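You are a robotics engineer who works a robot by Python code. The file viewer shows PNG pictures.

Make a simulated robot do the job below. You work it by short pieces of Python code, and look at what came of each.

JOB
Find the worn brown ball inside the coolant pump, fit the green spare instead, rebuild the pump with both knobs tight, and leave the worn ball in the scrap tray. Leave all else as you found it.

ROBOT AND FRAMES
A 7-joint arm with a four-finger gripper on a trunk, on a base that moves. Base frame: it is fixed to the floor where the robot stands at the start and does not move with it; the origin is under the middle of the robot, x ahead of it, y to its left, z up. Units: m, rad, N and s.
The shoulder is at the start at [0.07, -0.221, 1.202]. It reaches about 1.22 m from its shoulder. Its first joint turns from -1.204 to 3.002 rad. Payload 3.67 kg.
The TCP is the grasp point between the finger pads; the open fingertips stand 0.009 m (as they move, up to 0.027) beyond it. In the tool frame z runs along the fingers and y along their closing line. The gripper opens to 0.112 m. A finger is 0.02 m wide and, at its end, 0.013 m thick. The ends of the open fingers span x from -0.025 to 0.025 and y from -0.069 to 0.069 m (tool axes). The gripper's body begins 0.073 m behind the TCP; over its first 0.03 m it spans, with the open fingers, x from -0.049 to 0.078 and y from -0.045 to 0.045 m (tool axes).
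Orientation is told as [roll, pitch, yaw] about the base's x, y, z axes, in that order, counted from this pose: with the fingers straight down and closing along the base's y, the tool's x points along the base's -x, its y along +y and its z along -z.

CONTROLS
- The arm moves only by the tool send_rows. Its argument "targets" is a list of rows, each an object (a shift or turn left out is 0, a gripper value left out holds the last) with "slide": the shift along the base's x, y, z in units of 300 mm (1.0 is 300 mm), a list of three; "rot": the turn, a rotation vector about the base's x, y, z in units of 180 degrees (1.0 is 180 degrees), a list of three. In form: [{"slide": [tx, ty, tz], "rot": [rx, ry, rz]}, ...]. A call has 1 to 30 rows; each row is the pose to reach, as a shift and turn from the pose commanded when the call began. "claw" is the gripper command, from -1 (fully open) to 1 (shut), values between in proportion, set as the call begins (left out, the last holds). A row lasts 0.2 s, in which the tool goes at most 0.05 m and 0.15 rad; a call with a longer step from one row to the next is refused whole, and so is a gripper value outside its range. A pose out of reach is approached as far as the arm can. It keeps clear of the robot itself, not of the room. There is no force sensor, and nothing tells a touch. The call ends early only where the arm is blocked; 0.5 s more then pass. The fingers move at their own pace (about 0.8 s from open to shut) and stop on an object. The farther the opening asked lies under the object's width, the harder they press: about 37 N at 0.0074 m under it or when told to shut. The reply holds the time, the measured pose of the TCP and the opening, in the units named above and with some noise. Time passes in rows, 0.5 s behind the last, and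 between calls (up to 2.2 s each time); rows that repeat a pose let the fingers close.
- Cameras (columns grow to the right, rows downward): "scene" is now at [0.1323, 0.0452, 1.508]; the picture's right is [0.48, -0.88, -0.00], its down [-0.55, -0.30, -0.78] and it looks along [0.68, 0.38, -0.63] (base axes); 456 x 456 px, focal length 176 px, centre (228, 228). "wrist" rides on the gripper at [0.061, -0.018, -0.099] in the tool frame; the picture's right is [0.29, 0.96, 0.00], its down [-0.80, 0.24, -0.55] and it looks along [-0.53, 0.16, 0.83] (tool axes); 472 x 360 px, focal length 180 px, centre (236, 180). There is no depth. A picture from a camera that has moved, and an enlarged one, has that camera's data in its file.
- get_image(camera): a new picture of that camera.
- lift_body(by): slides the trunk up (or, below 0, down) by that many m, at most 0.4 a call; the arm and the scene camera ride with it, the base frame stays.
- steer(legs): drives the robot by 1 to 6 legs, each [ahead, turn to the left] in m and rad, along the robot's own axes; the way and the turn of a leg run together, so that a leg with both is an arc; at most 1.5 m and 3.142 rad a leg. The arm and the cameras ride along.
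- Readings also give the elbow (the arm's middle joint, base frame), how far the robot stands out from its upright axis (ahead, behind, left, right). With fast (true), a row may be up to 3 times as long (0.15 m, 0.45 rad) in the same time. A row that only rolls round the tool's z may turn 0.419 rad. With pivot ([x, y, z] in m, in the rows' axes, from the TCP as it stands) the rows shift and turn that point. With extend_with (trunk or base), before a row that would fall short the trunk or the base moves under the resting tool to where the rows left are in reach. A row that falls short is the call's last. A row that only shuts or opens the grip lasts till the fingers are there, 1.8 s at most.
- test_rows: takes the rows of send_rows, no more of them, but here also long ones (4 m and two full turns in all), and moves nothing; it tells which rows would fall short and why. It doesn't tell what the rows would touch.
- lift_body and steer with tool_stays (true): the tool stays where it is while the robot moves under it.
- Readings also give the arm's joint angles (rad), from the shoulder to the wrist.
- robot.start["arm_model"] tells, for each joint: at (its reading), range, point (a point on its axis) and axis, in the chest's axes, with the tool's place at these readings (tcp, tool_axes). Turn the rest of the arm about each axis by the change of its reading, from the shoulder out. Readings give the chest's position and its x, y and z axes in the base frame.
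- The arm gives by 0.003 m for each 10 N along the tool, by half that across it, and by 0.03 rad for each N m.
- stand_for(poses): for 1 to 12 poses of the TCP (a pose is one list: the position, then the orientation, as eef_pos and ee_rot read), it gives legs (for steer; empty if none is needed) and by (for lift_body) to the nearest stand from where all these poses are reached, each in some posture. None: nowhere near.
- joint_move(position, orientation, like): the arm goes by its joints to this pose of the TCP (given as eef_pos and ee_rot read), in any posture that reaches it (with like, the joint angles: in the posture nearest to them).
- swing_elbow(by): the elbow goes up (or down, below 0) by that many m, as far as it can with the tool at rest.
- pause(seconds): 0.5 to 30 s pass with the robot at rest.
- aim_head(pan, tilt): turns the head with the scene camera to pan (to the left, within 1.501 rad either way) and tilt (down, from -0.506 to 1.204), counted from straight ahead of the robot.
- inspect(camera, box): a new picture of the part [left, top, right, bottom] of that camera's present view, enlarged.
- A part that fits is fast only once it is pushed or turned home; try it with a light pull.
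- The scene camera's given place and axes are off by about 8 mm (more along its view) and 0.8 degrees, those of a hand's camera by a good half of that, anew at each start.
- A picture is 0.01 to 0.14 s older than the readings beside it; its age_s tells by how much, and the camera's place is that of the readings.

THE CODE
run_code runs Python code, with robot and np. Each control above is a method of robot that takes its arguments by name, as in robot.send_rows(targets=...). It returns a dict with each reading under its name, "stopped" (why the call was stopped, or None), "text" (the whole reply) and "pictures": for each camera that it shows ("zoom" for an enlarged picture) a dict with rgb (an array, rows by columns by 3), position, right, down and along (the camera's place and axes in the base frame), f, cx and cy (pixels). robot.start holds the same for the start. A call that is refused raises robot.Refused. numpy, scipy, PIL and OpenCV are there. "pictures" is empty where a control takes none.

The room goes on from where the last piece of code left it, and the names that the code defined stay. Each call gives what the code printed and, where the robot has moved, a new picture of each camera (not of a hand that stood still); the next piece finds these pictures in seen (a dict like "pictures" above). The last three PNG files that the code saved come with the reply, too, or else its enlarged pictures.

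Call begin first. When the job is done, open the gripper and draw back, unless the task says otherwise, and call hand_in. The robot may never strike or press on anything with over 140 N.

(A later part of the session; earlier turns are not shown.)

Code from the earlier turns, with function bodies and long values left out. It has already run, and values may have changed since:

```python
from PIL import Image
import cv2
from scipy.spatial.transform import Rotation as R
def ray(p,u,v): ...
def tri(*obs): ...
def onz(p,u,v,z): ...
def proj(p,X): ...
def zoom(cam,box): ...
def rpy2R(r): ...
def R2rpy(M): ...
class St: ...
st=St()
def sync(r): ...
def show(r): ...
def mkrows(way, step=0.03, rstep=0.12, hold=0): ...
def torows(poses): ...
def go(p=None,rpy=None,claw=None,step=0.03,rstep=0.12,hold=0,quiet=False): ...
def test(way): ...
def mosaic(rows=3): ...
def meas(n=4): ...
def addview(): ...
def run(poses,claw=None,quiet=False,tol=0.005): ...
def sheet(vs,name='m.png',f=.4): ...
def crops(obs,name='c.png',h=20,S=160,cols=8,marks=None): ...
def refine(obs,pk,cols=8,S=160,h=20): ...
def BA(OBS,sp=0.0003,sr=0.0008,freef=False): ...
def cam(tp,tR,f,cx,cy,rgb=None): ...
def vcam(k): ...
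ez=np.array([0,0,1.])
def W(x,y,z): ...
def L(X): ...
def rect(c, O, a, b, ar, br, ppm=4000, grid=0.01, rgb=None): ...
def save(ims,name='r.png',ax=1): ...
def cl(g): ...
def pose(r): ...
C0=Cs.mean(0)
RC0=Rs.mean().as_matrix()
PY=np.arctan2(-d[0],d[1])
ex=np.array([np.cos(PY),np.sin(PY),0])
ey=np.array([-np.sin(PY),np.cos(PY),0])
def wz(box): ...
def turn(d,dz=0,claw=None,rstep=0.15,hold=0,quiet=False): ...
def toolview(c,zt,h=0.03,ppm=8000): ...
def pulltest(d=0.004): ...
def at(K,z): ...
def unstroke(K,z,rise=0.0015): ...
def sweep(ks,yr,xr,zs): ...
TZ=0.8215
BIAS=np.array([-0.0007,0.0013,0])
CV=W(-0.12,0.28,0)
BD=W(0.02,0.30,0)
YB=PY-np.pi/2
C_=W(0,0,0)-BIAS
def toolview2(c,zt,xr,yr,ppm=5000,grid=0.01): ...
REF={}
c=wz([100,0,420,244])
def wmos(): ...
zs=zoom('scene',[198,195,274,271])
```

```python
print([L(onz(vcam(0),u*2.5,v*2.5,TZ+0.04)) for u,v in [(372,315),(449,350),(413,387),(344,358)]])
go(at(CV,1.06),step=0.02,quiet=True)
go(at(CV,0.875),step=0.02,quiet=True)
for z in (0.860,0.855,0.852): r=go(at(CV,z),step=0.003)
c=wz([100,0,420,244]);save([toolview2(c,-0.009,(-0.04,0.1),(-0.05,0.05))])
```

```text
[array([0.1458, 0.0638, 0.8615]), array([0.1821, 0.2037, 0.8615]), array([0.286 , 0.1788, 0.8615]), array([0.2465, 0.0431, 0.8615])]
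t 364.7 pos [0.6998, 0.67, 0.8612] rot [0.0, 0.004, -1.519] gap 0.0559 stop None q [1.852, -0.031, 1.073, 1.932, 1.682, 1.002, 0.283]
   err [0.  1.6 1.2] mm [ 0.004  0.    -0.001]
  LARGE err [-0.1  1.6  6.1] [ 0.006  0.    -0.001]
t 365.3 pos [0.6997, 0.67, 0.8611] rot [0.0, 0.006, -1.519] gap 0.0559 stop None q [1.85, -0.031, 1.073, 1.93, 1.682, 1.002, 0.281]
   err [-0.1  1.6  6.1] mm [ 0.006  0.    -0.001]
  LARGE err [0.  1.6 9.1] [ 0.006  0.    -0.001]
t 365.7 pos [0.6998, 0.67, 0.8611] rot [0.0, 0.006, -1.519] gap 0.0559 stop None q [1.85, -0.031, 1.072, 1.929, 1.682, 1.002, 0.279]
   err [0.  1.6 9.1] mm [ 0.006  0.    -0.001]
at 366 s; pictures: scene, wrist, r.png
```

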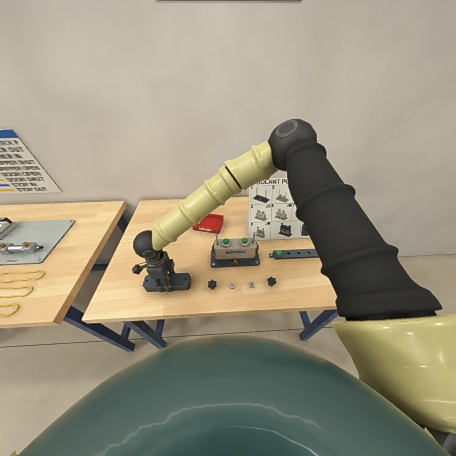

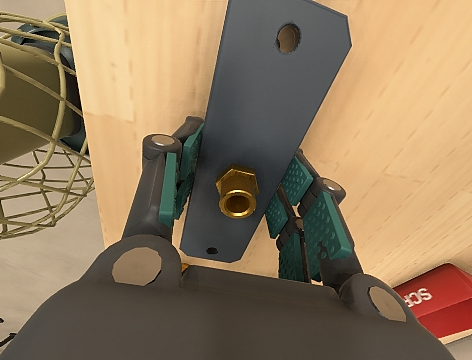

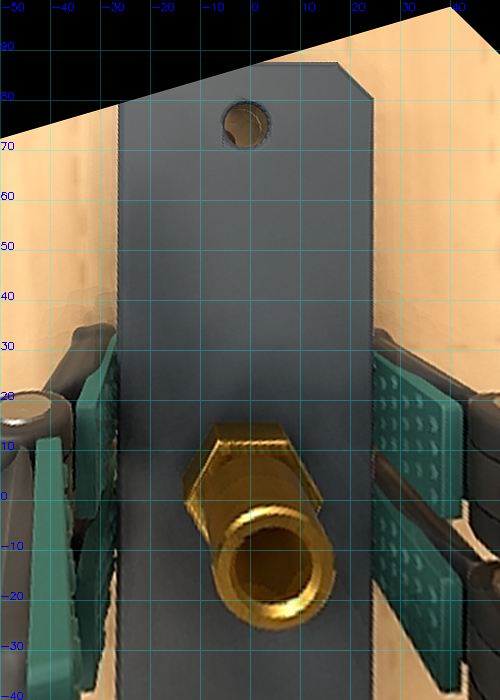

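```python
r=go(at(CV,0.861),step=0.003)
def portpos():
    c=wz([205,165,275,240]);im=c['rgb'].astype(int)
    m=((im[...,0]-im[...,2])>45)&(im[...,0]>70)&(im[...,1]<0.85*im[...,0])
    n,lab,stt,cen=cv2.connectedComponentsWithStats(m.astype('u1'));k=1+stt[1:,4].argmax()
    u,v=cen[k];return np.round([(u-c['cx'])/c['f']*180.3+236,(v-c['cy'])/c['f']*180.3+180,np.sqrt(stt[k,4])/c['f']*180.3],2)
print(portpos())
r=go(at(CV,0.875),step=0.003);print(portpos())
robot.pause(seconds=5);print(portpos())
r=go(at(CV,0.895),step=0.02);print(portpos())
r=go(at(CV,0.875),step=0.02);print(portpos())
r=go(at(CV,0.875)+ey*0.04,step=0.02);print(portpos())
r=go(at(CV,0.875),step=0.02);print(portpos())
```

```text
t 366.8 pos [0.6994, 0.6697, 0.8611] rot [0.0, 0.006, -1.519] gap 0.0559 stop None q [1.852, -0.031, 1.073, 1.934, 1.682, 1.002, 0.281]
   err [-0.4  1.3  0.1] mm [ 0.006  0.    -0.001]
[237.43 191.23  41.05]
t 368.0 pos [0.6997, 0.6709, 0.8753] rot [-0.002, 0.006, -1.518] gap 0.0559 stop None q [1.868, -0.023, 1.089, 1.939, 1.703, 1.014, 0.272]
   err [-0.1  2.5  0.3] mm [ 0.006  0.002 -0.   ]
[237.56 191.47  40.8 ]
[237.61 191.54  40.7 ]
t 373.7 pos [0.6992, 0.6701, 0.8958] rot [0.0, 0.006, -1.519] gap 0.0559 stop None q [1.89, -0.012, 1.114, 1.946, 1.73, 1.031, 0.262]
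   err [-0.6  1.7  0.8] mm [ 0.006  0.    -0.001]
[237.48 191.25  40.96]
t 374.3 pos [0.6998, 0.6713, 0.8766] rot [-0.002, 0.004, -1.519] gap 0.0559 stop None q [1.868, -0.024, 1.089, 1.937, 1.703, 1.014, 0.271]
   err [0.  2.9 1.6] mm [ 0.004  0.002 -0.001]
[237.76 191.86  40.32]
t 375.1 pos [0.6975, 0.7101, 0.875] rot [-0.002, 0.004, -1.519] gap 0.0559 stop None q [1.852, -0.091, 1.112, 1.862, 1.73, 1.033, 0.265]
   err [-0.1  1.7  0. ] mm [ 0.004  0.002 -0.001]
[237.65 191.54  40.67]
t 376.0 pos [0.6968, 0.6699, 0.874] rot [-0.002, 0.004, -1.518] gap 0.0559 stop None q [1.868, -0.024, 1.089, 1.939, 1.703, 1.014, 0.272]
   err [-3.   1.5 -1. ] mm [ 0.004  0.002 -0.   ]
[237.69 191.67  40.54]
at 376 s; pictures: scene, wrist, 558_zoom.png, 560_zoom.png, 562_zoom.png
```

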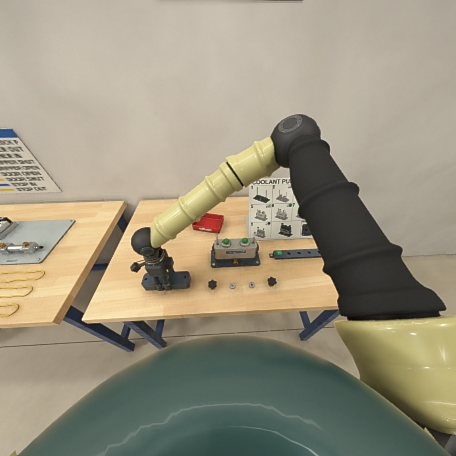

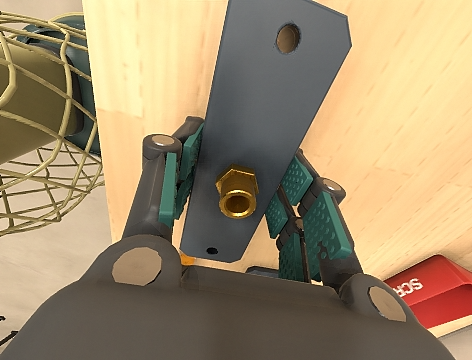

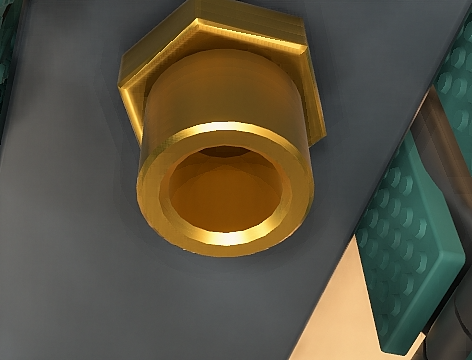

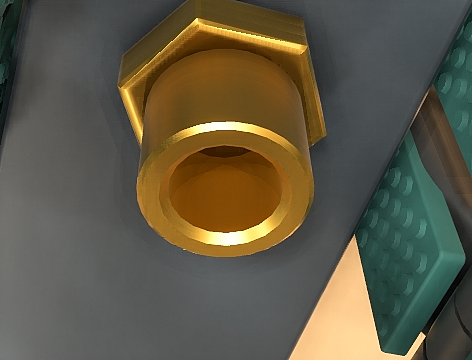

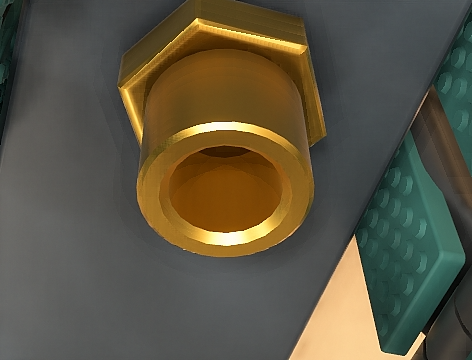

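```python
go(at(CV,0.864),step=0.004,quiet=True);r=go(at(CV,0.8605),step=0.002)
go(claw=cl(0.085),hold=5,quiet=True)
go(at(CV,0.92),step=0.012,quiet=True);go(at(CV,1.07),quiet=True)
go(at(C_,1.06),quiet=True)
U=wmos();sheet([U],f=0.6)
save([rect(U,W(0,0,0.926),ey,ex,(0.11,-0.11),(-0.045,0.045),ppm=5000)])
```

```text
t 377.5 pos [0.6975, 0.6701, 0.8614] rot [0.0, 0.004, -1.519] gap 0.0559 stop None q [1.847, -0.028, 1.079, 1.932, 1.679, 1.011, 0.281]
   err [-2.3  1.7  0.9] mm [ 0.004  0.    -0.001]
at 385 s; pictures: scene, wrist, r.png
```

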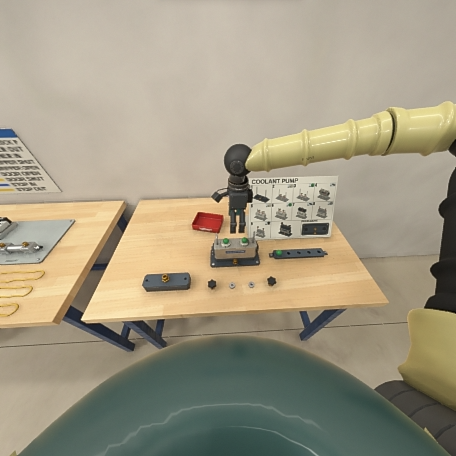

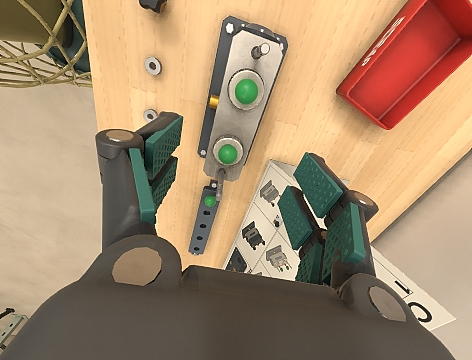

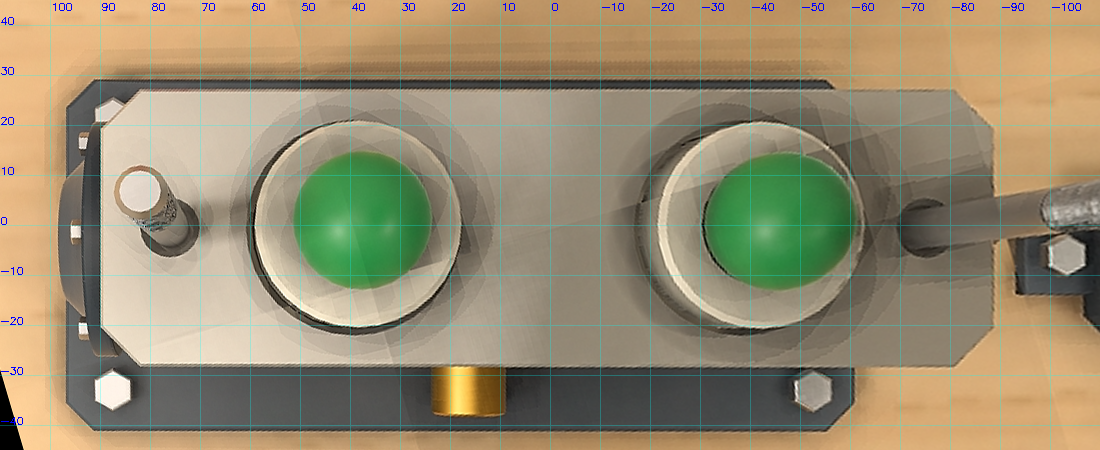

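```python
def gos(p,n=None,vmax=0.012,quiet=True,Rm=None):
    p=np.array(p,float);d=np.linalg.norm(p-st.p)
    n=n or int(np.clip(np.ceil(d*np.pi/2/vmax),3,30))
    Rm=st.R if Rm is None else Rm
    rv=R.from_matrix(Rm@st.R.T).as_rotvec()
    P=[]
    for i in range(1,n+1):
        a=(1-np.cos(np.pi*i/n))/2;P.append((st.p+(p-st.p)*a,R.from_rotvec(rv*a).as_matrix()@st.R))
    return run(P,None,quiet)
gos(at(C_,0.96));r=gos(at(C_,0.924),vmax=0.006,quiet=False)
zs=zoom('scene',[198,205,274,281]);Image.fromarray(zs['rgb']).save('s0.png')
r=go(claw=1,hold=5)
REF['body0']=wz([100,0,420,244])
for z in (0.930,0.945): r=gos(at(C_,z),vmax=0.003,quiet=False)
c=wz([100,0,420,244])
save([toolview2(REF['body0'],-0.002,(-0.09,0.1),(-0.05,0.05)),toolview2(c,-0.002,(-0.09,0.1),(-0.05,0.05))])
zs=zoom('scene',[198,205,274,281]);Image.fromarray(zs['rgb']).save('s.png')
```

```text
t 390.1 pos [0.8344, 0.3959, 0.9233] rot [-0.002, 0.004, -1.52] gap 0.0849 stop None q [1.906, 0.578, 1.047, 2.072, 1.672, 1.143, -0.18]
   err [-0.8  2.  -0.7] mm [ 0.004  0.002 -0.002]
t 391.7 pos [0.8332, 0.3948, 0.9257] rot [0.0, 0.006, -1.515] gap 0.056 stop None q [1.906, 0.579, 1.047, 2.073, 1.672, 1.143, -0.183]
   err [-2.   0.9  1.7] mm [0.006 0.    0.003]
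t 393.0 pos [0.8342, 0.3964, 0.9259] rot [-0.005, 0.006, -1.516] gap 0.056 stop None q [1.909, 0.578, 1.047, 2.073, 1.677, 1.145, -0.183]
   err [-1.   2.5 -4.1] mm [0.006 0.005 0.002]
t 395.1 pos [0.8346, 0.396, 0.9456] rot [-0.003, 0.006, -1.516] gap 0.056 stop None q [1.925, 0.588, 1.07, 2.077, 1.7, 1.169, -0.192]
   err [-0.6  2.1  0.6] mm [0.006 0.003 0.002]
at 395 s; pictures: scene, wrist, s0.png, r.png, s.png
```

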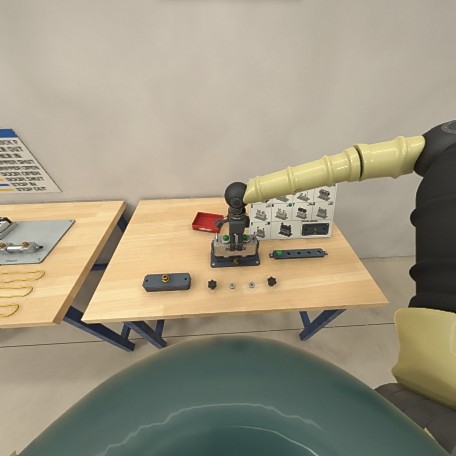

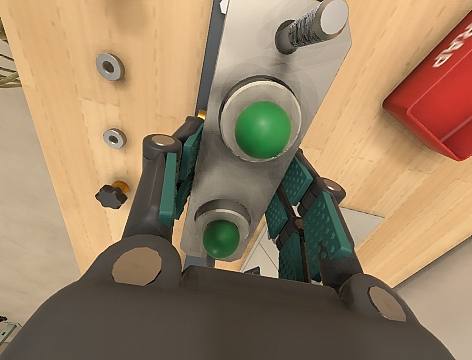

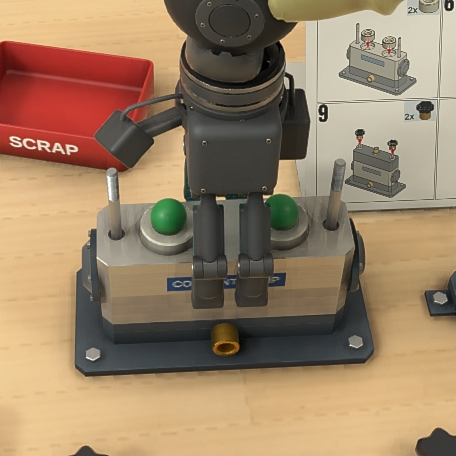

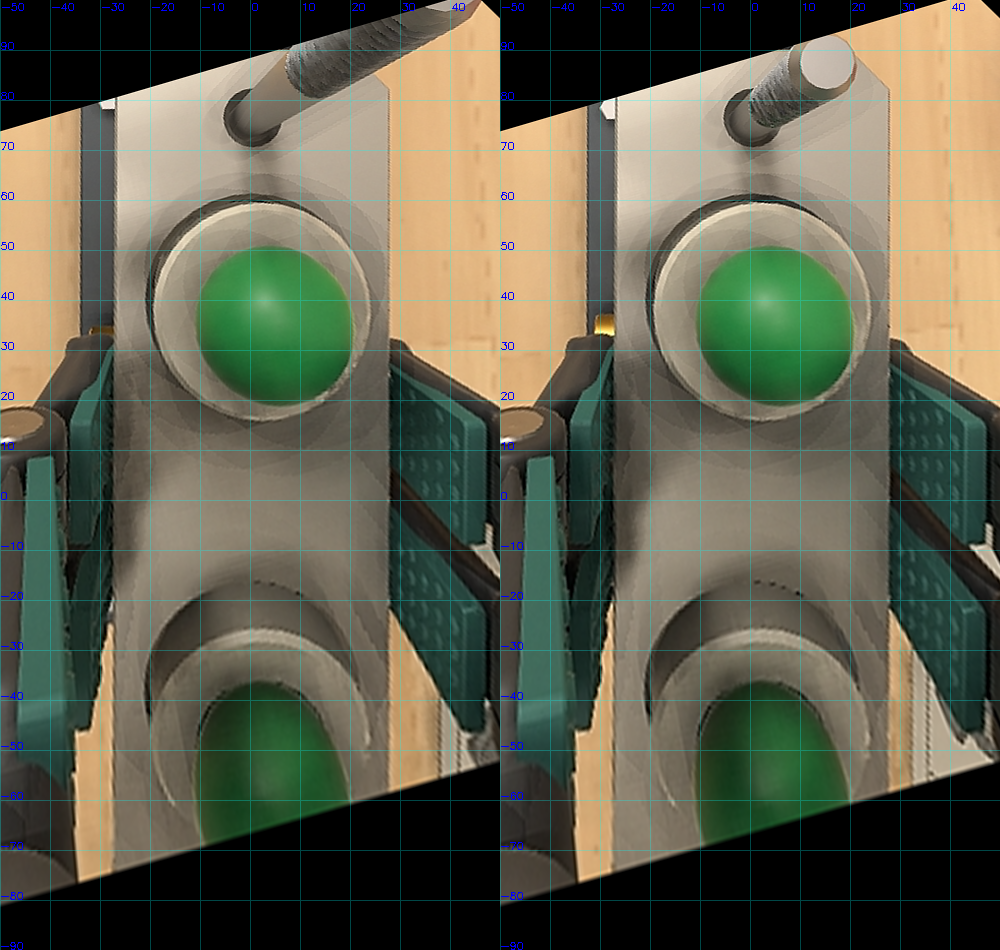

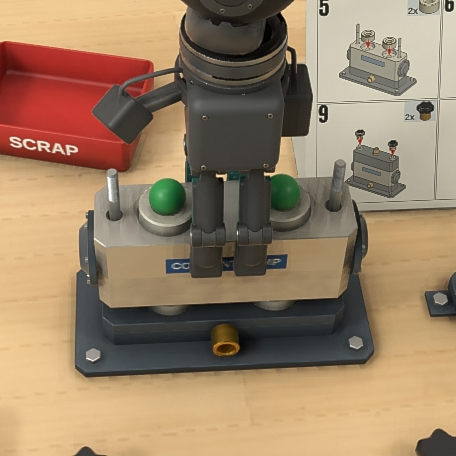

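```python
r=gos(at(C_,1.0),vmax=0.005,quiet=False);REF['body1']=wz([100,0,420,244])
r=gos(at(C_,1.05),vmax=0.005,quiet=False);REF['body2']=wmos()
r=gos(at(C_,1.062),vmax=0.003,quiet=False);REF['body3']=wmos()
r=gos(at(C_,1.085),vmax=0.005,quiet=False)
c=wz([100,0,420,244])
save([toolview2(k,-0.002,(-0.06,0.1),(-0.05,0.05),ppm=4000) for k in (REF['body1'],REF['body2'],REF['body3'],c)])
zs=zoom('scene',[198,195,274,271]);Image.fromarray(zs['rgb']).save('s.png')
```

```text
t 399.0 pos [0.8345, 0.3957, 0.9997] rot [-0.003, 0.006, -1.516] gap 0.056 stop None q [1.993, 0.602, 1.11, 2.08, 1.785, 1.222, -0.22]
   err [-0.7  1.8 -0.3] mm [0.006 0.003 0.002]
t 402.7 pos [0.8341, 0.3946, 1.0496] rot [-0.003, 0.006, -1.516] gap 0.056 stop None q [2.039, 0.618, 1.162, 2.073, 1.855, 1.285, -0.243]
   err [-1.1  0.7 -0.4] mm [0.006 0.003 0.002]
t 404.2 pos [0.8345, 0.3959, 1.0622] rot [-0.005, 0.006, -1.516] gap 0.056 stop None q [2.053, 0.621, 1.171, 2.068, 1.873, 1.297, -0.251]
   err [-0.7  2.   0.2] mm [0.006 0.005 0.002]
t 406.3 pos [0.8343, 0.3947, 1.0851] rot [-0.003, 0.006, -1.516] gap 0.056 stop None q [2.077, 0.623, 1.187, 2.061, 1.908, 1.321, -0.264]
   err [-0.9  0.8  0.1] mm [0.006 0.003 0.002]
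at 406 s; pictures: scene, wrist, r.png, s.png
```

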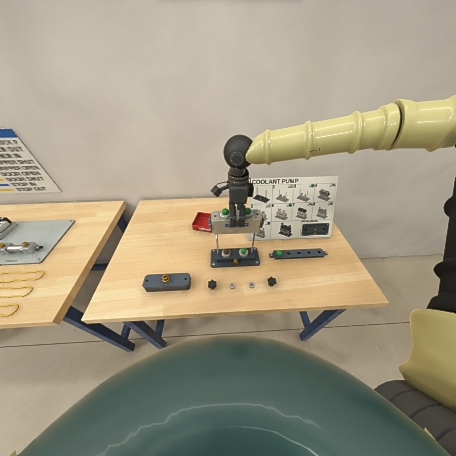

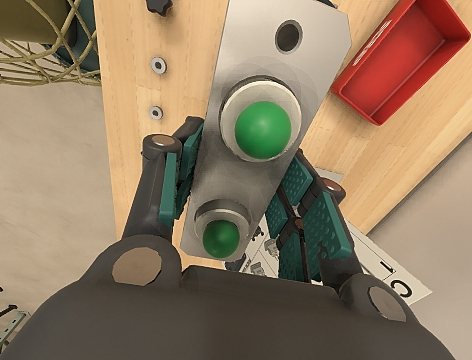

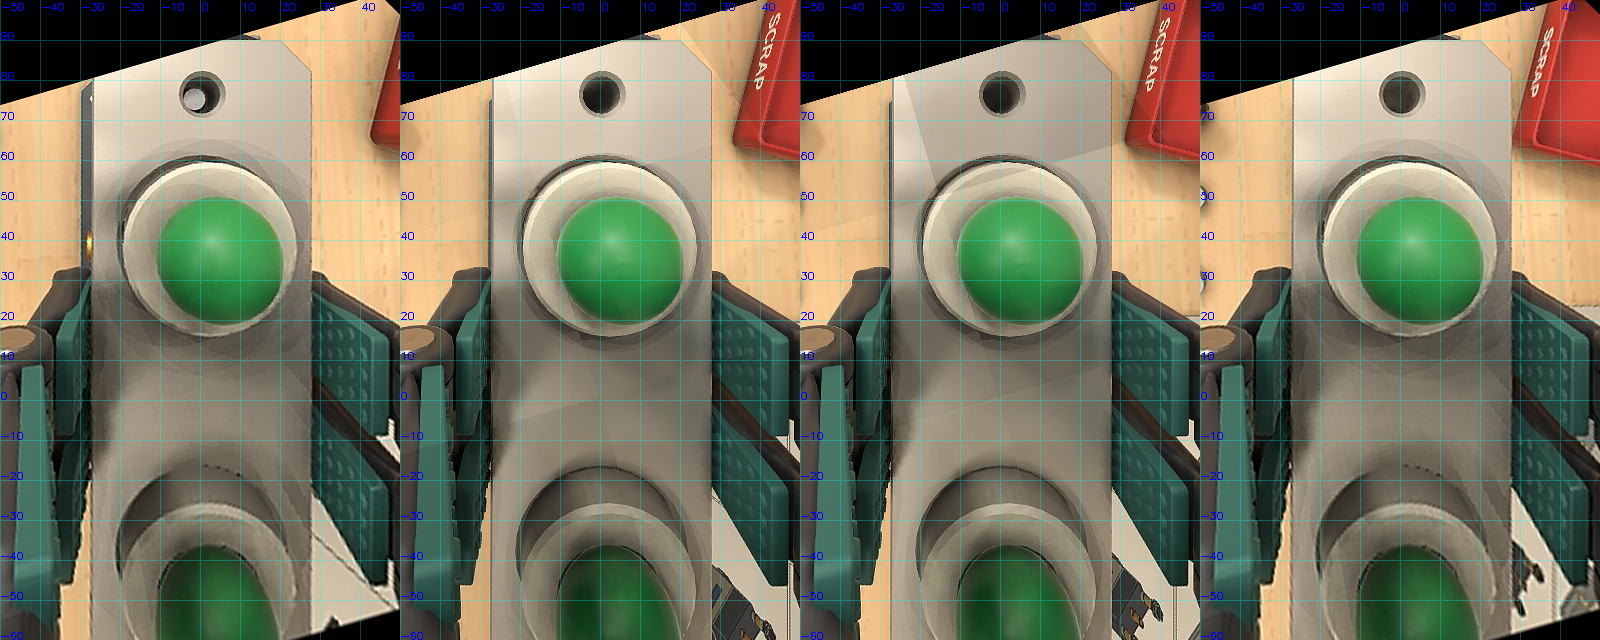

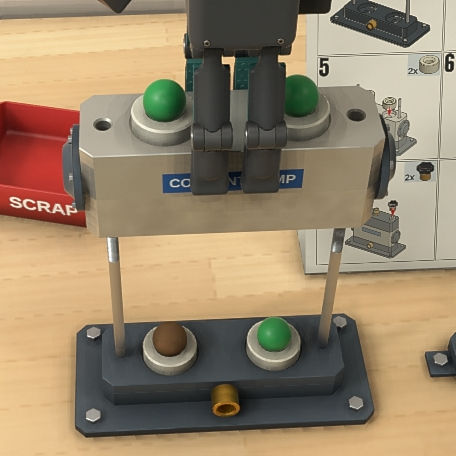

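```python
def ballpos():
    c=wz([220,90,310,170]);im=c['rgb'].astype(int)
    m=((im[...,1]-im[...,0])>25)&((im[...,1]-im[...,2])>25)
    n,lab,stt,cen=cv2.connectedComponentsWithStats(m.astype('u1'));k=1+stt[1:,4].argmax()
    u,v=cen[k];return np.round([(u-c['cx'])/c['f']*180.3+236,(v-c['cy'])/c['f']*180.3+180,np.sqrt(stt[k,4])/c['f']*180.3],2)
b0=ballpos();print(b0)
mid=(C_+BD)/2
for p in (at(mid,1.085),at(BD,1.085),at(BD,0.99),at(BD,0.91)):
    r=gos(p,vmax=0.008,quiet=False);b=ballpos();print(b)
    if abs(b[2]-b0[2])>1: print('slip');break
c=wz([100,0,420,244]);save([toolview2(c,-0.002,(-0.06,0.1),(-0.05,0.05),ppm=4000)])
```

```text
[263.39 129.63  50.33]
t 412.4 pos [0.836, 0.5471, 1.0848] rot [-0.005, 0.006, -1.516] gap 0.056 stop None q [2.032, 0.333, 1.251, 1.888, 1.95, 1.295, -0.147]
   err [-0.8  2.2 -0.2] mm [0.006 0.005 0.002]
[263.31 129.6   50.31]
t 419.0 pos [0.8376, 0.6982, 1.0838] rot [-0.005, 0.006, -1.516] gap 0.056 stop None q [1.993, 0.051, 1.293, 1.632, 1.993, 1.309, -0.113]
   err [-0.9  2.3 -1.2] mm [0.006 0.005 0.002]
[263.25 129.65  50.43]
t 423.8 pos [0.8379, 0.697, 0.9902] rot [-0.005, 0.006, -1.516] gap 0.056 stop None q [1.906, 0.028, 1.211, 1.651, 1.901, 1.21, -0.077]
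   err [-0.6  1.1  0.2] mm [0.006 0.005 0.002]
[263.22 129.64  50.41]
t 427.3 pos [0.8377, 0.697, 0.9099] rot [-0.003, 0.006, -1.516] gap 0.056 stop None q [1.826, 0.0, 1.14, 1.641, 1.822, 1.131, -0.052]
   err [-0.8  1.1 -0.1] mm [0.006 0.003 0.002]
[263.21 129.63  50.39]
at 427 s; pictures: scene, wrist, r.png
```

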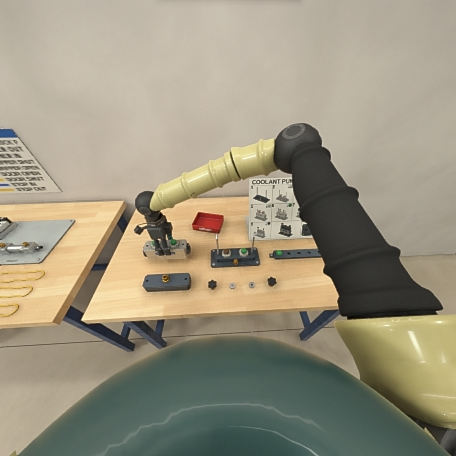

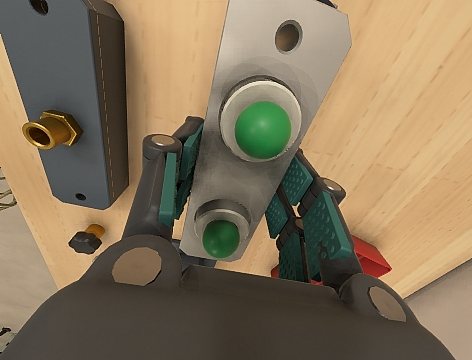

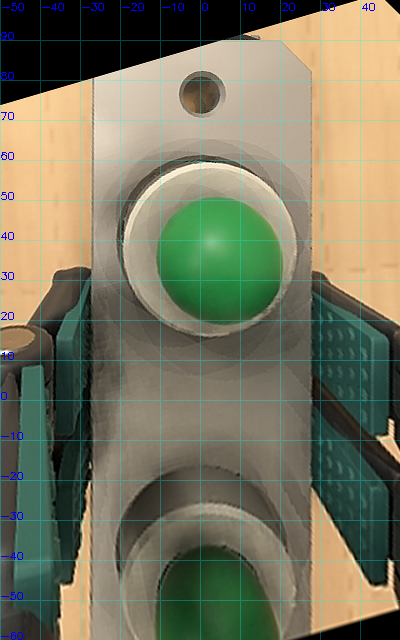

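```python
for z in (0.894,0.890,0.887): r=gos(at(BD,z),vmax=0.003,quiet=False)
r=gos(at(BD,0.888),quiet=False)
go(claw=cl(0.066),hold=3,quiet=True);r=go(claw=cl(0.085),hold=3)
REF['bodyrel']=wz([100,0,420,244])
gos(at(BD,0.96),vmax=0.012);gos(at(BD,1.06),vmax=0.03)
go(at(C_,1.06),quiet=True)
V1=wmos()
save([toolview2(REF['bodyrel'],-0.002,(-0.06,0.1),(-0.05,0.05),ppm=4000)],'r0.png')
save([rect(V1,W(0,0,0.875),ey,ex,(0.11,-0.11),(-0.045,0.045),ppm=5000)])
```

```text
t 429.5 pos [0.838, 0.6967, 0.8946] rot [-0.003, 0.006, -1.516] gap 0.056 stop None q [1.81, -0.003, 1.126, 1.637, 1.806, 1.117, -0.047]
   err [-0.5  0.8  0.6] mm [0.006 0.003 0.002]
t 430.4 pos [0.8377, 0.6974, 0.8904] rot [-0.003, 0.006, -1.516] gap 0.056 stop None q [1.805, -0.007, 1.122, 1.634, 1.803, 1.114, -0.047]
   err [-0.8  1.5  0.4] mm [0.006 0.003 0.002]
t 431.1 pos [0.8375, 0.6975, 0.8904] rot [-0.003, 0.006, -1.516] gap 0.056 stop None q [1.805, -0.007, 1.122, 1.634, 1.803, 1.114, -0.047]
   err [-1.   1.6  3.4] mm [0.006 0.003 0.002]
t 431.8 pos [0.8368, 0.697, 0.8909] rot [-0.003, 0.006, -1.516] gap 0.056 stop None q [1.805, -0.007, 1.122, 1.634, 1.803, 1.114, -0.047]
   err [-1.7  1.1  2.9] mm [0.006 0.003 0.002]
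t 434.7 pos [0.8378, 0.697, 0.888] rot [-0.002, 0.007, -1.516] gap 0.0846 stop None q [1.801, -0.007, 1.121, 1.632, 1.801, 1.112, -0.049]
   err [-0.7  1.1  0. ] mm [0.007 0.002 0.002]
at 441 s; pictures: scene, wrist, r0.png, r.png
```

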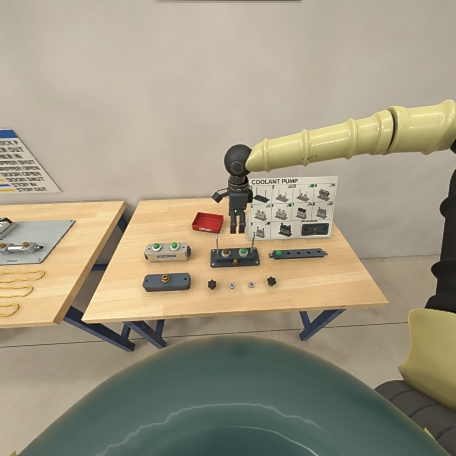

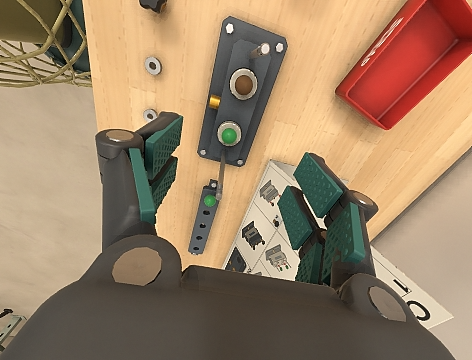

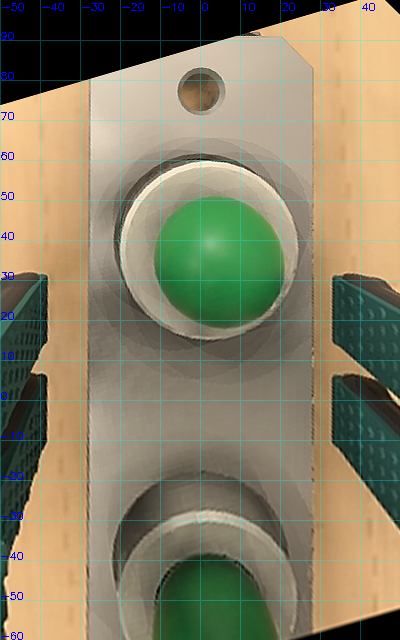

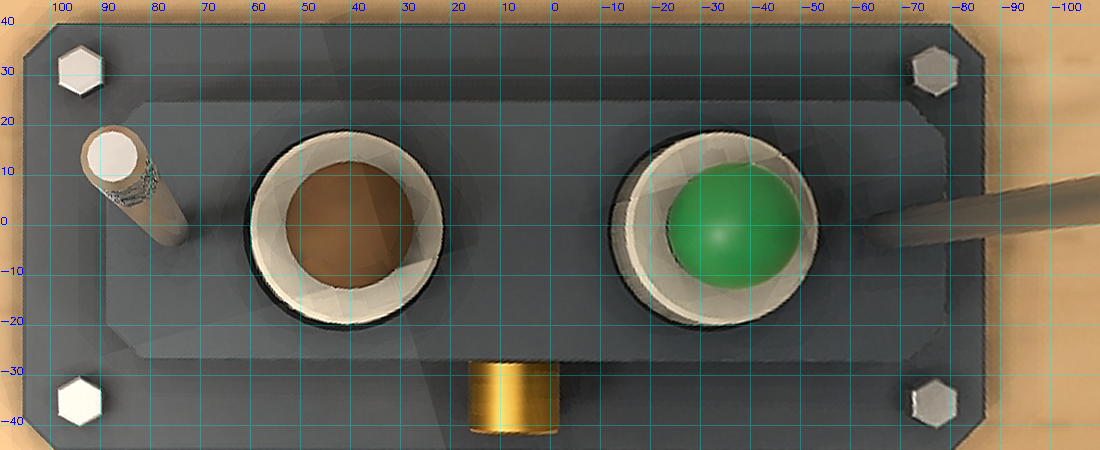

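```python
go(W(-0.08,0.02,1.06),[0,0,PY],quiet=True)
go(W(-0.085,0.02,0.93),[0,-0.5,PY],step=0.02)
V2=wmos()
save([rect(V2,W(0,0,0),ey,ez,(0.09,-0.09),(0.84,0.91),ppm=8000,grid=0.005)],'r.png')
go(W(-0.085,0.02,1.06),[0,0,PY],quiet=True)
print(test([([0.80,0.42,1.36],[0,0,PY]),([0.80,0.42,1.36],[0,0,YB]),([0.80,0.42,1.36],[0,0,PY-3.0])]))
```

```text
t 446.3 pos [0.7484, 0.4111, 0.9301] rot [0.0, -0.497, 0.053] gap 0.0846 stop None q [1.85, 0.541, 1.07, 2.449, 0.965, 1.344, -1.122]
   err [-0.1  0.4  0.1] mm [-0.     0.003 -0.   ]
every row is in reach
at 448 s; pictures: scene, wrist, r.png
```

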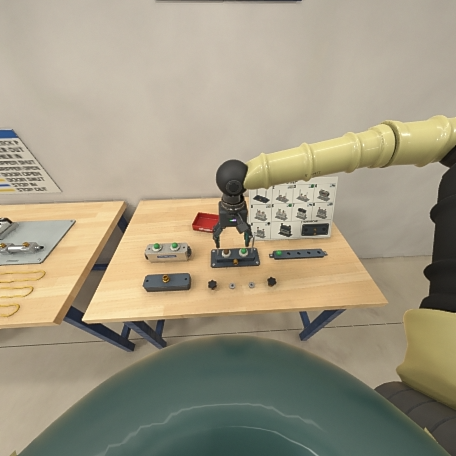

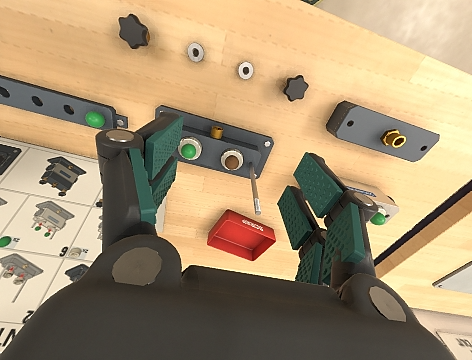

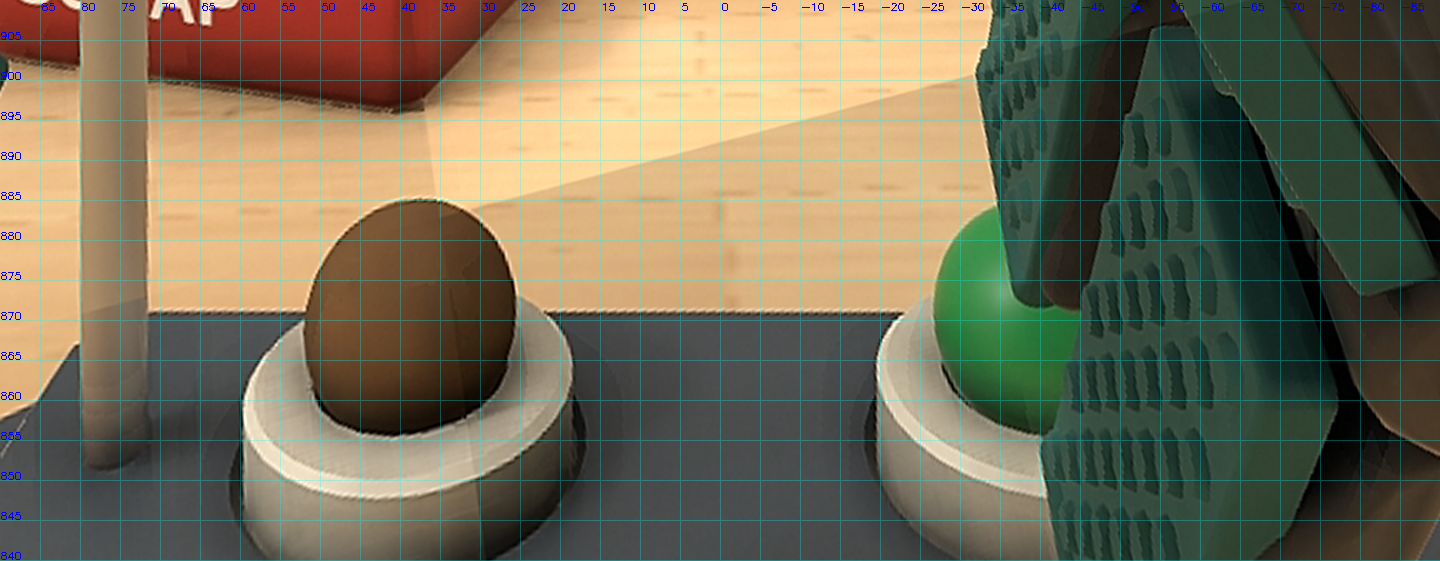

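```python
go([0.80,0.42,1.36],[0,0,PY],claw=cl(0.036),step=0.04)
st.last=robot.aim_head(pan=-0.05,tilt=0.1)
def gview(a):
    sc=robot.get_image(camera='scene')['pictures']['scene']
    p,Rm=pose(st.last)
    u,v=proj(sc,p-Rm[:,2]*0.07)
    z=zoom('scene',[u-55,v-60,u+55,v+50])
    return z,rect(z,p,Rm[:,a],-Rm[:,2],(-0.1,0.1),(-0.04,0.19),ppm=3000)
g1,i1=gview(1)
go(rpy=[0,0,YB],rstep=0.14);g2,i2=gview(0)
go(rpy=[0,0,PY-np.pi+0.001],rstep=0.14);g3,i3=gview(1)
save([i1,i2,i3])
```

```text
t 450.5 pos [0.7994, 0.421, 1.3591] rot [0.001, 0.006, 0.056] gap 0.0368 stop None q [2.251, 0.569, 1.508, 1.843, 2.213, 1.707, -1.85]
   err [-0.6  1.  -0.9] mm [0.001 0.006 0.003]
t 455.2 pos [0.7982, 0.4217, 1.3605] rot [-0.004, 0.01, -1.514] gap 0.0368 stop None q [2.499, 0.527, 1.199, 1.847, 2.367, 1.525, -0.433]
   err [-1.8  1.7  0.5] mm [0.01  0.005 0.004]
t 458.2 pos [0.7982, 0.4216, 1.3605] rot [-0.004, 0.002, -3.087] gap 0.0368 stop None q [2.634, 0.468, 1.028, 1.848, 2.464, 1.433, 1.038]
   err [-1.8  1.6  0.5] mm [ 0.004 -0.002  0.   ]
at 458 s; pictures: scene, wrist, r.png
```

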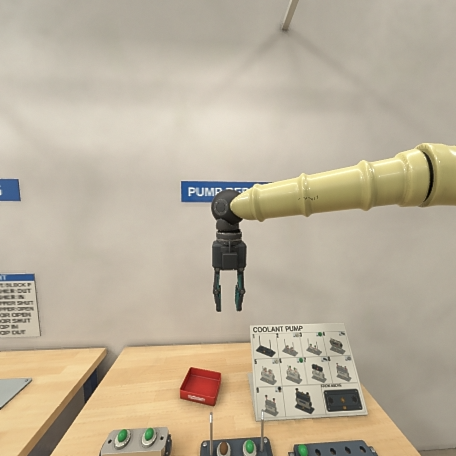

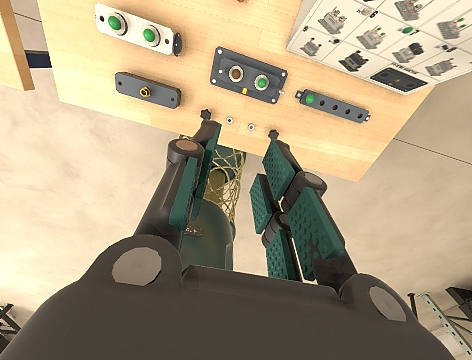

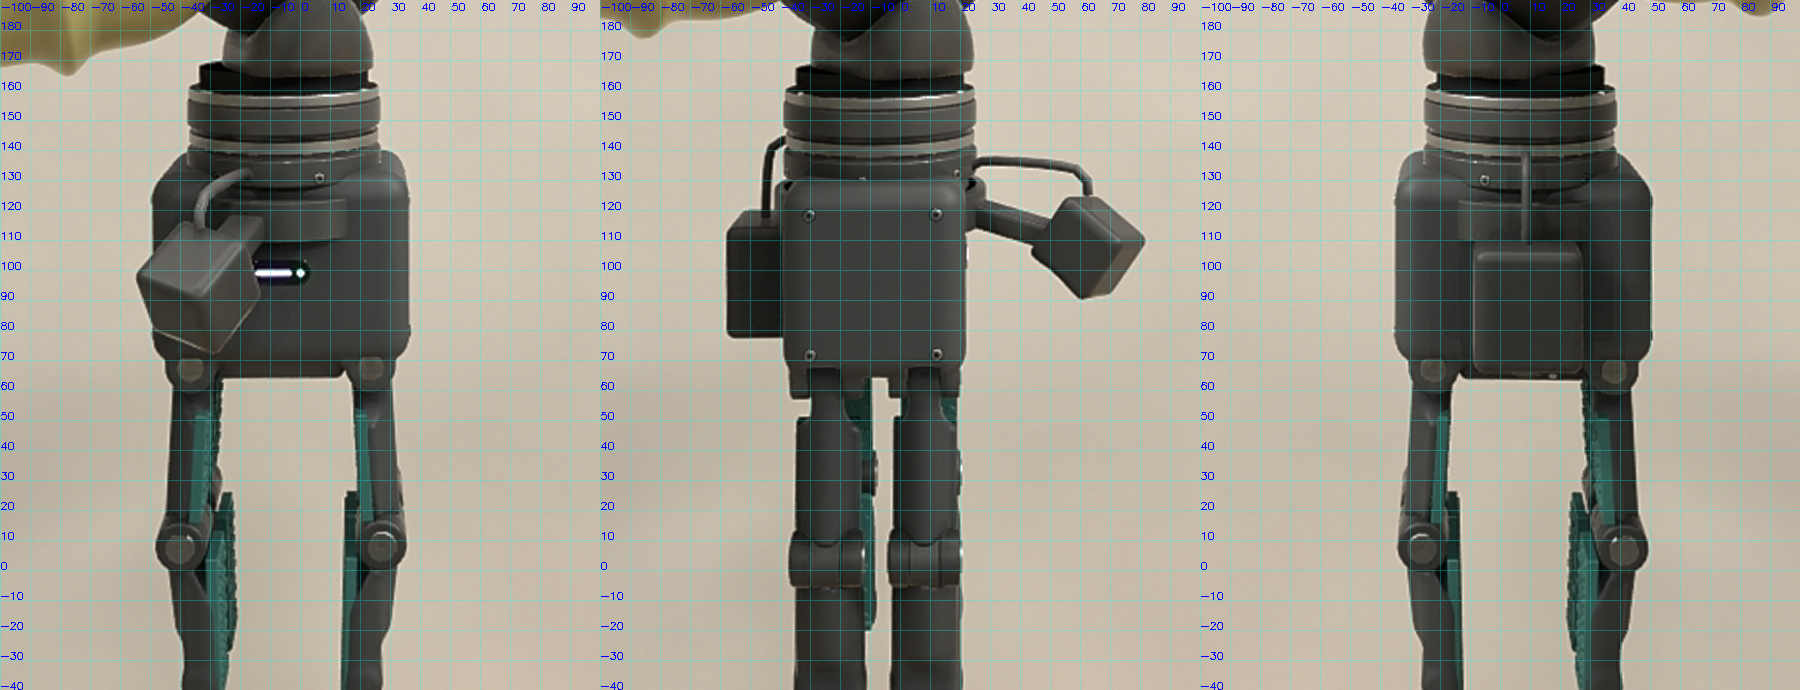

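```python
st.last=robot.aim_head(pan=-0.05,tilt=0.8)
def boxes(g):
    return {'body':([-0.030,-0.043,-0.145],[0.030,0.043,-0.071]),'box':([-0.050,-0.019,-0.128],[-0.029,0.019,-0.080]),
    'cam':([0.048,-0.044,-0.135],[0.090,-0.002,-0.092]),'brk':([0.03,-0.028,-0.135],[0.055,0.02,-0.112]),
    'f1':([-0.028,g/2,-0.073],[0.028,g/2+0.024,0.027]),'f2':([-0.028,-g/2-0.024,-0.073],[0.028,-g/2,0.027])}
rodpts=np.array([W(0,s_*0.075,z) for s_ in (1,-1) for z in np.arange(0.855,0.9901,0.003)])
def clear(p,Rm,g):
    q=(rodpts-p)@Rm;o={}
    for n,(lo,hi) in boxes(g).items():
        o[n]=round(1000*(np.linalg.norm(np.maximum(0,np.maximum(np.array(lo)-q,q-np.array(hi))),axis=1).min()-0.004),1)
    return o
BW=W(0,0.0387,0.870);ZB=0.0225
def leanR(dy,lean): return rpy2R([0,0,YB+dy])@R.from_rotvec([0,lean,0]).as_matrix()
for dy in (-0.3,-0.15,0,0.15,0.3):
    for lean in (0.09,0.13):
        Rm=leanR(dy,lean);p=BW-Rm[:,2]*ZB
        print(dy,lean,(Rm[:,2]@ey).round(2),clear(p,Rm,0.023))
```

```text
-0.3 0.09 0.09 {'body': np.float64(9.2), 'box': np.float64(45.6), 'cam': np.float64(-1.3), 'brk': np.float64(14.1), 'f1': np.float64(19.2), 'f2': np.float64(2.5)}
-0.3 0.13 0.12 {'body': np.float64(13.1), 'box': np.float64(40.6), 'cam': np.float64(-4.0), 'brk': np.float64(16.0), 'f1': np.float64(19.1), 'f2': np.float64(2.4)}
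-0.15 0.09 0.09 {'body': np.float64(10.4), 'box': np.float64(47.2), 'cam': np.float64(-2.5), 'brk': np.float64(14.2), 'f1': np.float64(14.6), 'f2': np.float64(5.8)}
-0.15 0.13 0.13 {'body': np.float64(14.3), 'box': np.float64(41.9), 'cam': np.float64(-3.8), 'brk': np.float64(16.2), 'f1': np.float64(14.5), 'f2': np.float64(5.7)}
0 0.09 0.09 {'body': np.float64(10.8), 'box': np.float64(48.5), 'cam': np.float64(-1.7), 'brk': np.float64(14.2), 'f1': np.float64(10.1), 'f2': np.float64(10.1)}
0 0.13 0.13 {'body': np.float64(14.7), 'box': np.float64(43.2), 'cam': np.float64(-2.0), 'brk': np.float64(16.2), 'f1': np.float64(10.0), 'f2': np.float64(10.0)}
0.15 0.09 0.09 {'body': np.float64(10.4), 'box': np.float64(47.2), 'cam': np.float64(3.6), 'brk': np.float64(14.2), 'f1': np.float64(5.8), 'f2': np.float64(14.6)}
0.15 0.13 0.13 {'body': np.float64(14.3), 'box': np.float64(41.9), 'cam': np.float64(3.4), 'brk': np.float64(16.2), 'f1': np.float64(5.7), 'f2': np.float64(14.5)}
0.3 0.09 0.09 {'body': np.float64(9.2), 'box': np.float64(45.6), 'cam': np.float64(9.0), 'brk': np.float64(14.1), 'f1': np.float64(2.5), 'f2': np.float64(19.2)}
0.3 0.13 0.12 {'body': np.float64(13.1), 'box': np.float64(40.6), 'cam': np.float64(8.7), 'brk': np.float64(16.0), 'f1': np.float64(2.4), 'f2': np.float64(19.1)}
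at 460 s; pictures: scene, wrist
```

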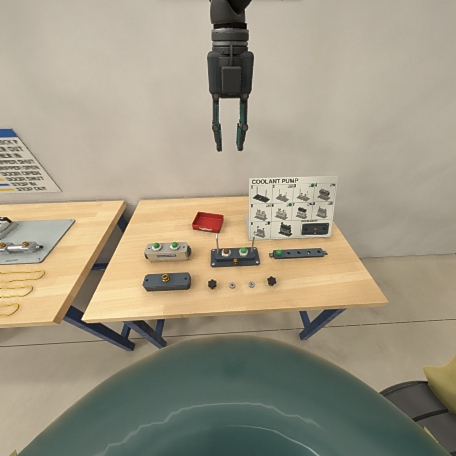

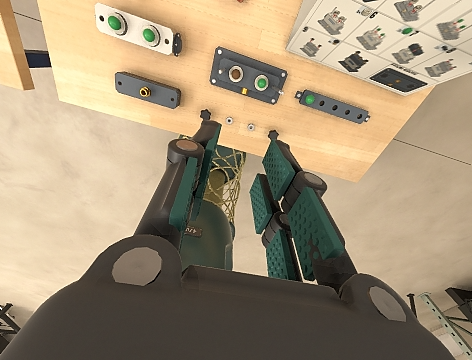

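```python
def leanR(dy,lean,side=0): return rpy2R([0,0,YB+dy])@R.from_rotvec([side,lean,0]).as_matrix()
for dy in (0,0.08,0.15):
    for side in (-0.06,0.06):
        Rm=leanR(dy,0.09,side);p=BW-Rm[:,2]*ZB
        print(dy,side,(Rm[:,2]@ex).round(2),{k:float(v) for k,v in clear(p,Rm,0.023).items()})
RB=leanR(0.08,0.09,-0.06)
PB=BW-RB[:,2]*ZB
for h in (0.0,0.02,0.04,0.06,0.09,0.12): print(h,{k:float(v) for k,v in clear(PB-RB[:,2]*h,RB,0.036).items()})
go(rpy=[0,0,YB],rstep=0.14,quiet=True)
go(PB-RB[:,2]*0.16-BIAS,RB,step=0.035)
```

```text
0 -0.06 0.06 {'body': 10.8, 'box': 48.5, 'cam': 5.1, 'brk': 14.5, 'f1': 10.2, 'f2': 9.8}
0 0.06 -0.06 {'body': 10.8, 'box': 48.5, 'cam': -2.9, 'brk': 14.5, 'f1': 9.8, 'f2': 10.2}
0.08 -0.06 0.05 {'body': 10.7, 'box': 48.1, 'cam': 8.0, 'brk': 14.6, 'f1': 7.8, 'f2': 12.2}
0.08 0.06 -0.07 {'body': 10.7, 'box': 48.1, 'cam': -2.8, 'brk': 14.3, 'f1': 7.5, 'f2': 12.5}
0.15 -0.06 0.05 {'body': 10.4, 'box': 47.1, 'cam': 10.5, 'brk': 14.8, 'f1': 5.9, 'f2': 14.3}
0.15 0.06 -0.07 {'body': 10.4, 'box': 47.5, 'cam': -2.5, 'brk': 14.1, 'f1': 5.6, 'f2': 14.5}
0.0 {'body': 10.7, 'box': 48.1, 'cam': 8.0, 'brk': 14.6, 'f1': 13.1, 'f2': 18.1}
0.02 {'body': 12.6, 'box': 48.1, 'cam': 18.2, 'brk': 34.6, 'f1': 13.1, 'f2': 19.9}
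0.04 {'body': 20.4, 'box': 49.5, 'cam': 36.5, 'brk': 54.6, 'f1': 13.3, 'f2': 21.8}
0.06 {'body': 37.2, 'box': 57.4, 'cam': 55.8, 'brk': 74.6, 'f1': 13.7, 'f2': 23.6}
0.09 {'body': 65.7, 'box': 77.3, 'cam': 85.4, 'brk': 104.6, 'f1': 14.9, 'f2': 26.6}
0.12 {'body': 95.1, 'box': 102.1, 'cam': 115.2, 'brk': 134.6, 'f1': 16.4, 'f2': 29.5}
t 464.6 pos [0.8224, 0.4155, 1.0506] rot [0.061, 0.09, -1.433] gap 0.0368 stop None q [2.063, 0.618, 1.143, 2.122, 1.819, 1.161, -0.274]
   err [-2.   0.6 -0.8] mm [ 0.    -0.001  0.002]
at 465 s; pictures: scene, wrist
```

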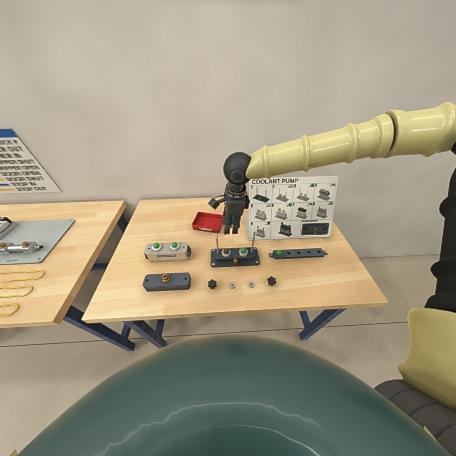

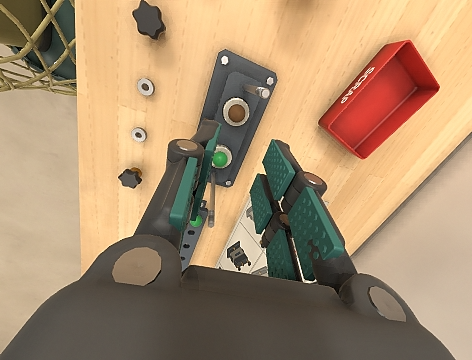

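```python
go(claw=cl(0.038),hold=1,quiet=True)
def axp(h): return PB-RB[:,2]*h-BIAS
gos(axp(0.06),vmax=0.015);r=gos(axp(0.02),vmax=0.006,quiet=False)
c=wz([170,90,310,197]);save([toolview(c,ZB+0.02)])
zs=zoom('scene',[195,200,271,276]);Image.fromarray(zs['rgb']).save('s.png')
```

```text
t 470.6 pos [0.8292, 0.4306, 0.9123] rot [0.061, 0.092, -1.433] gap 0.0376 stop None q [1.902, 0.543, 1.03, 2.091, 1.6, 1.018, -0.185]
   err [-1.9  2.2  0. ] mm [ 0.002 -0.001  0.002]
at 471 s; pictures: scene, wrist, r.png, s.png
```

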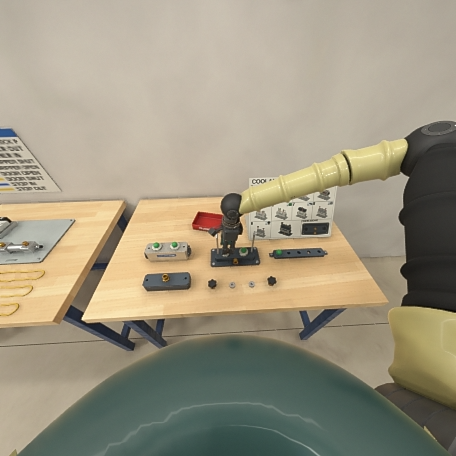

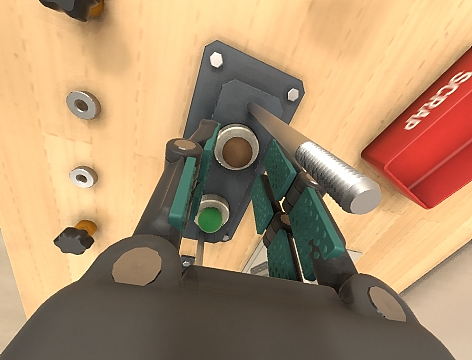

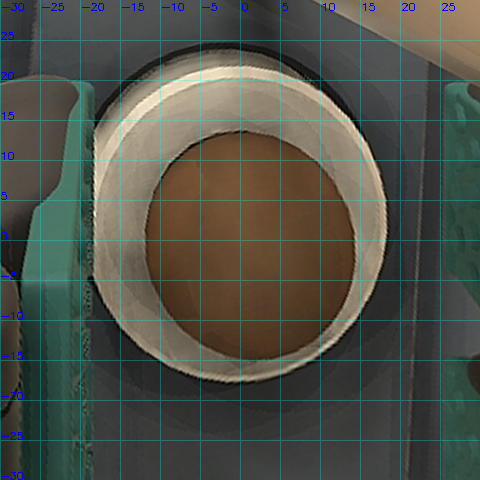

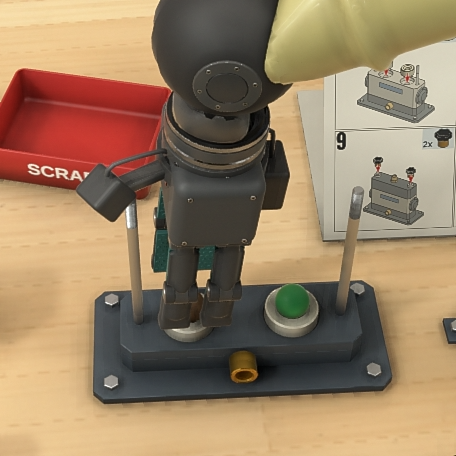

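```python
gos(axp(0.008),vmax=0.004);r=gos(axp(0.0),vmax=0.003,quiet=False)
c=wz([170,100,310,207]);i0=toolview(c,ZB)
go(claw=cl(0.028),hold=2,quiet=True)
r=go(claw=cl(0.017),hold=4)
c=wz([170,100,310,207]);save([i0,toolview(c,ZB)]);REF['ballgrip']=c
```

```text
t 473.4 pos [0.8311, 0.4324, 0.8936] rot [0.061, 0.092, -1.433] gap 0.0376 stop None q [1.874, 0.536, 1.023, 2.08, 1.573, 1.007, -0.175]
   err [-0.9  2.   1.2] mm [ 0.002 -0.001  0.002]
t 475.7 pos [0.8308, 0.4323, 0.8937] rot [0.061, 0.092, -1.433] gap 0.0234 stop None q [1.874, 0.536, 1.023, 2.082, 1.573, 1.007, -0.175]
   err [-1.2  1.9  1.3] mm [ 0.002 -0.001  0.002]
at 476 s; pictures: scene, wrist, r.png
```

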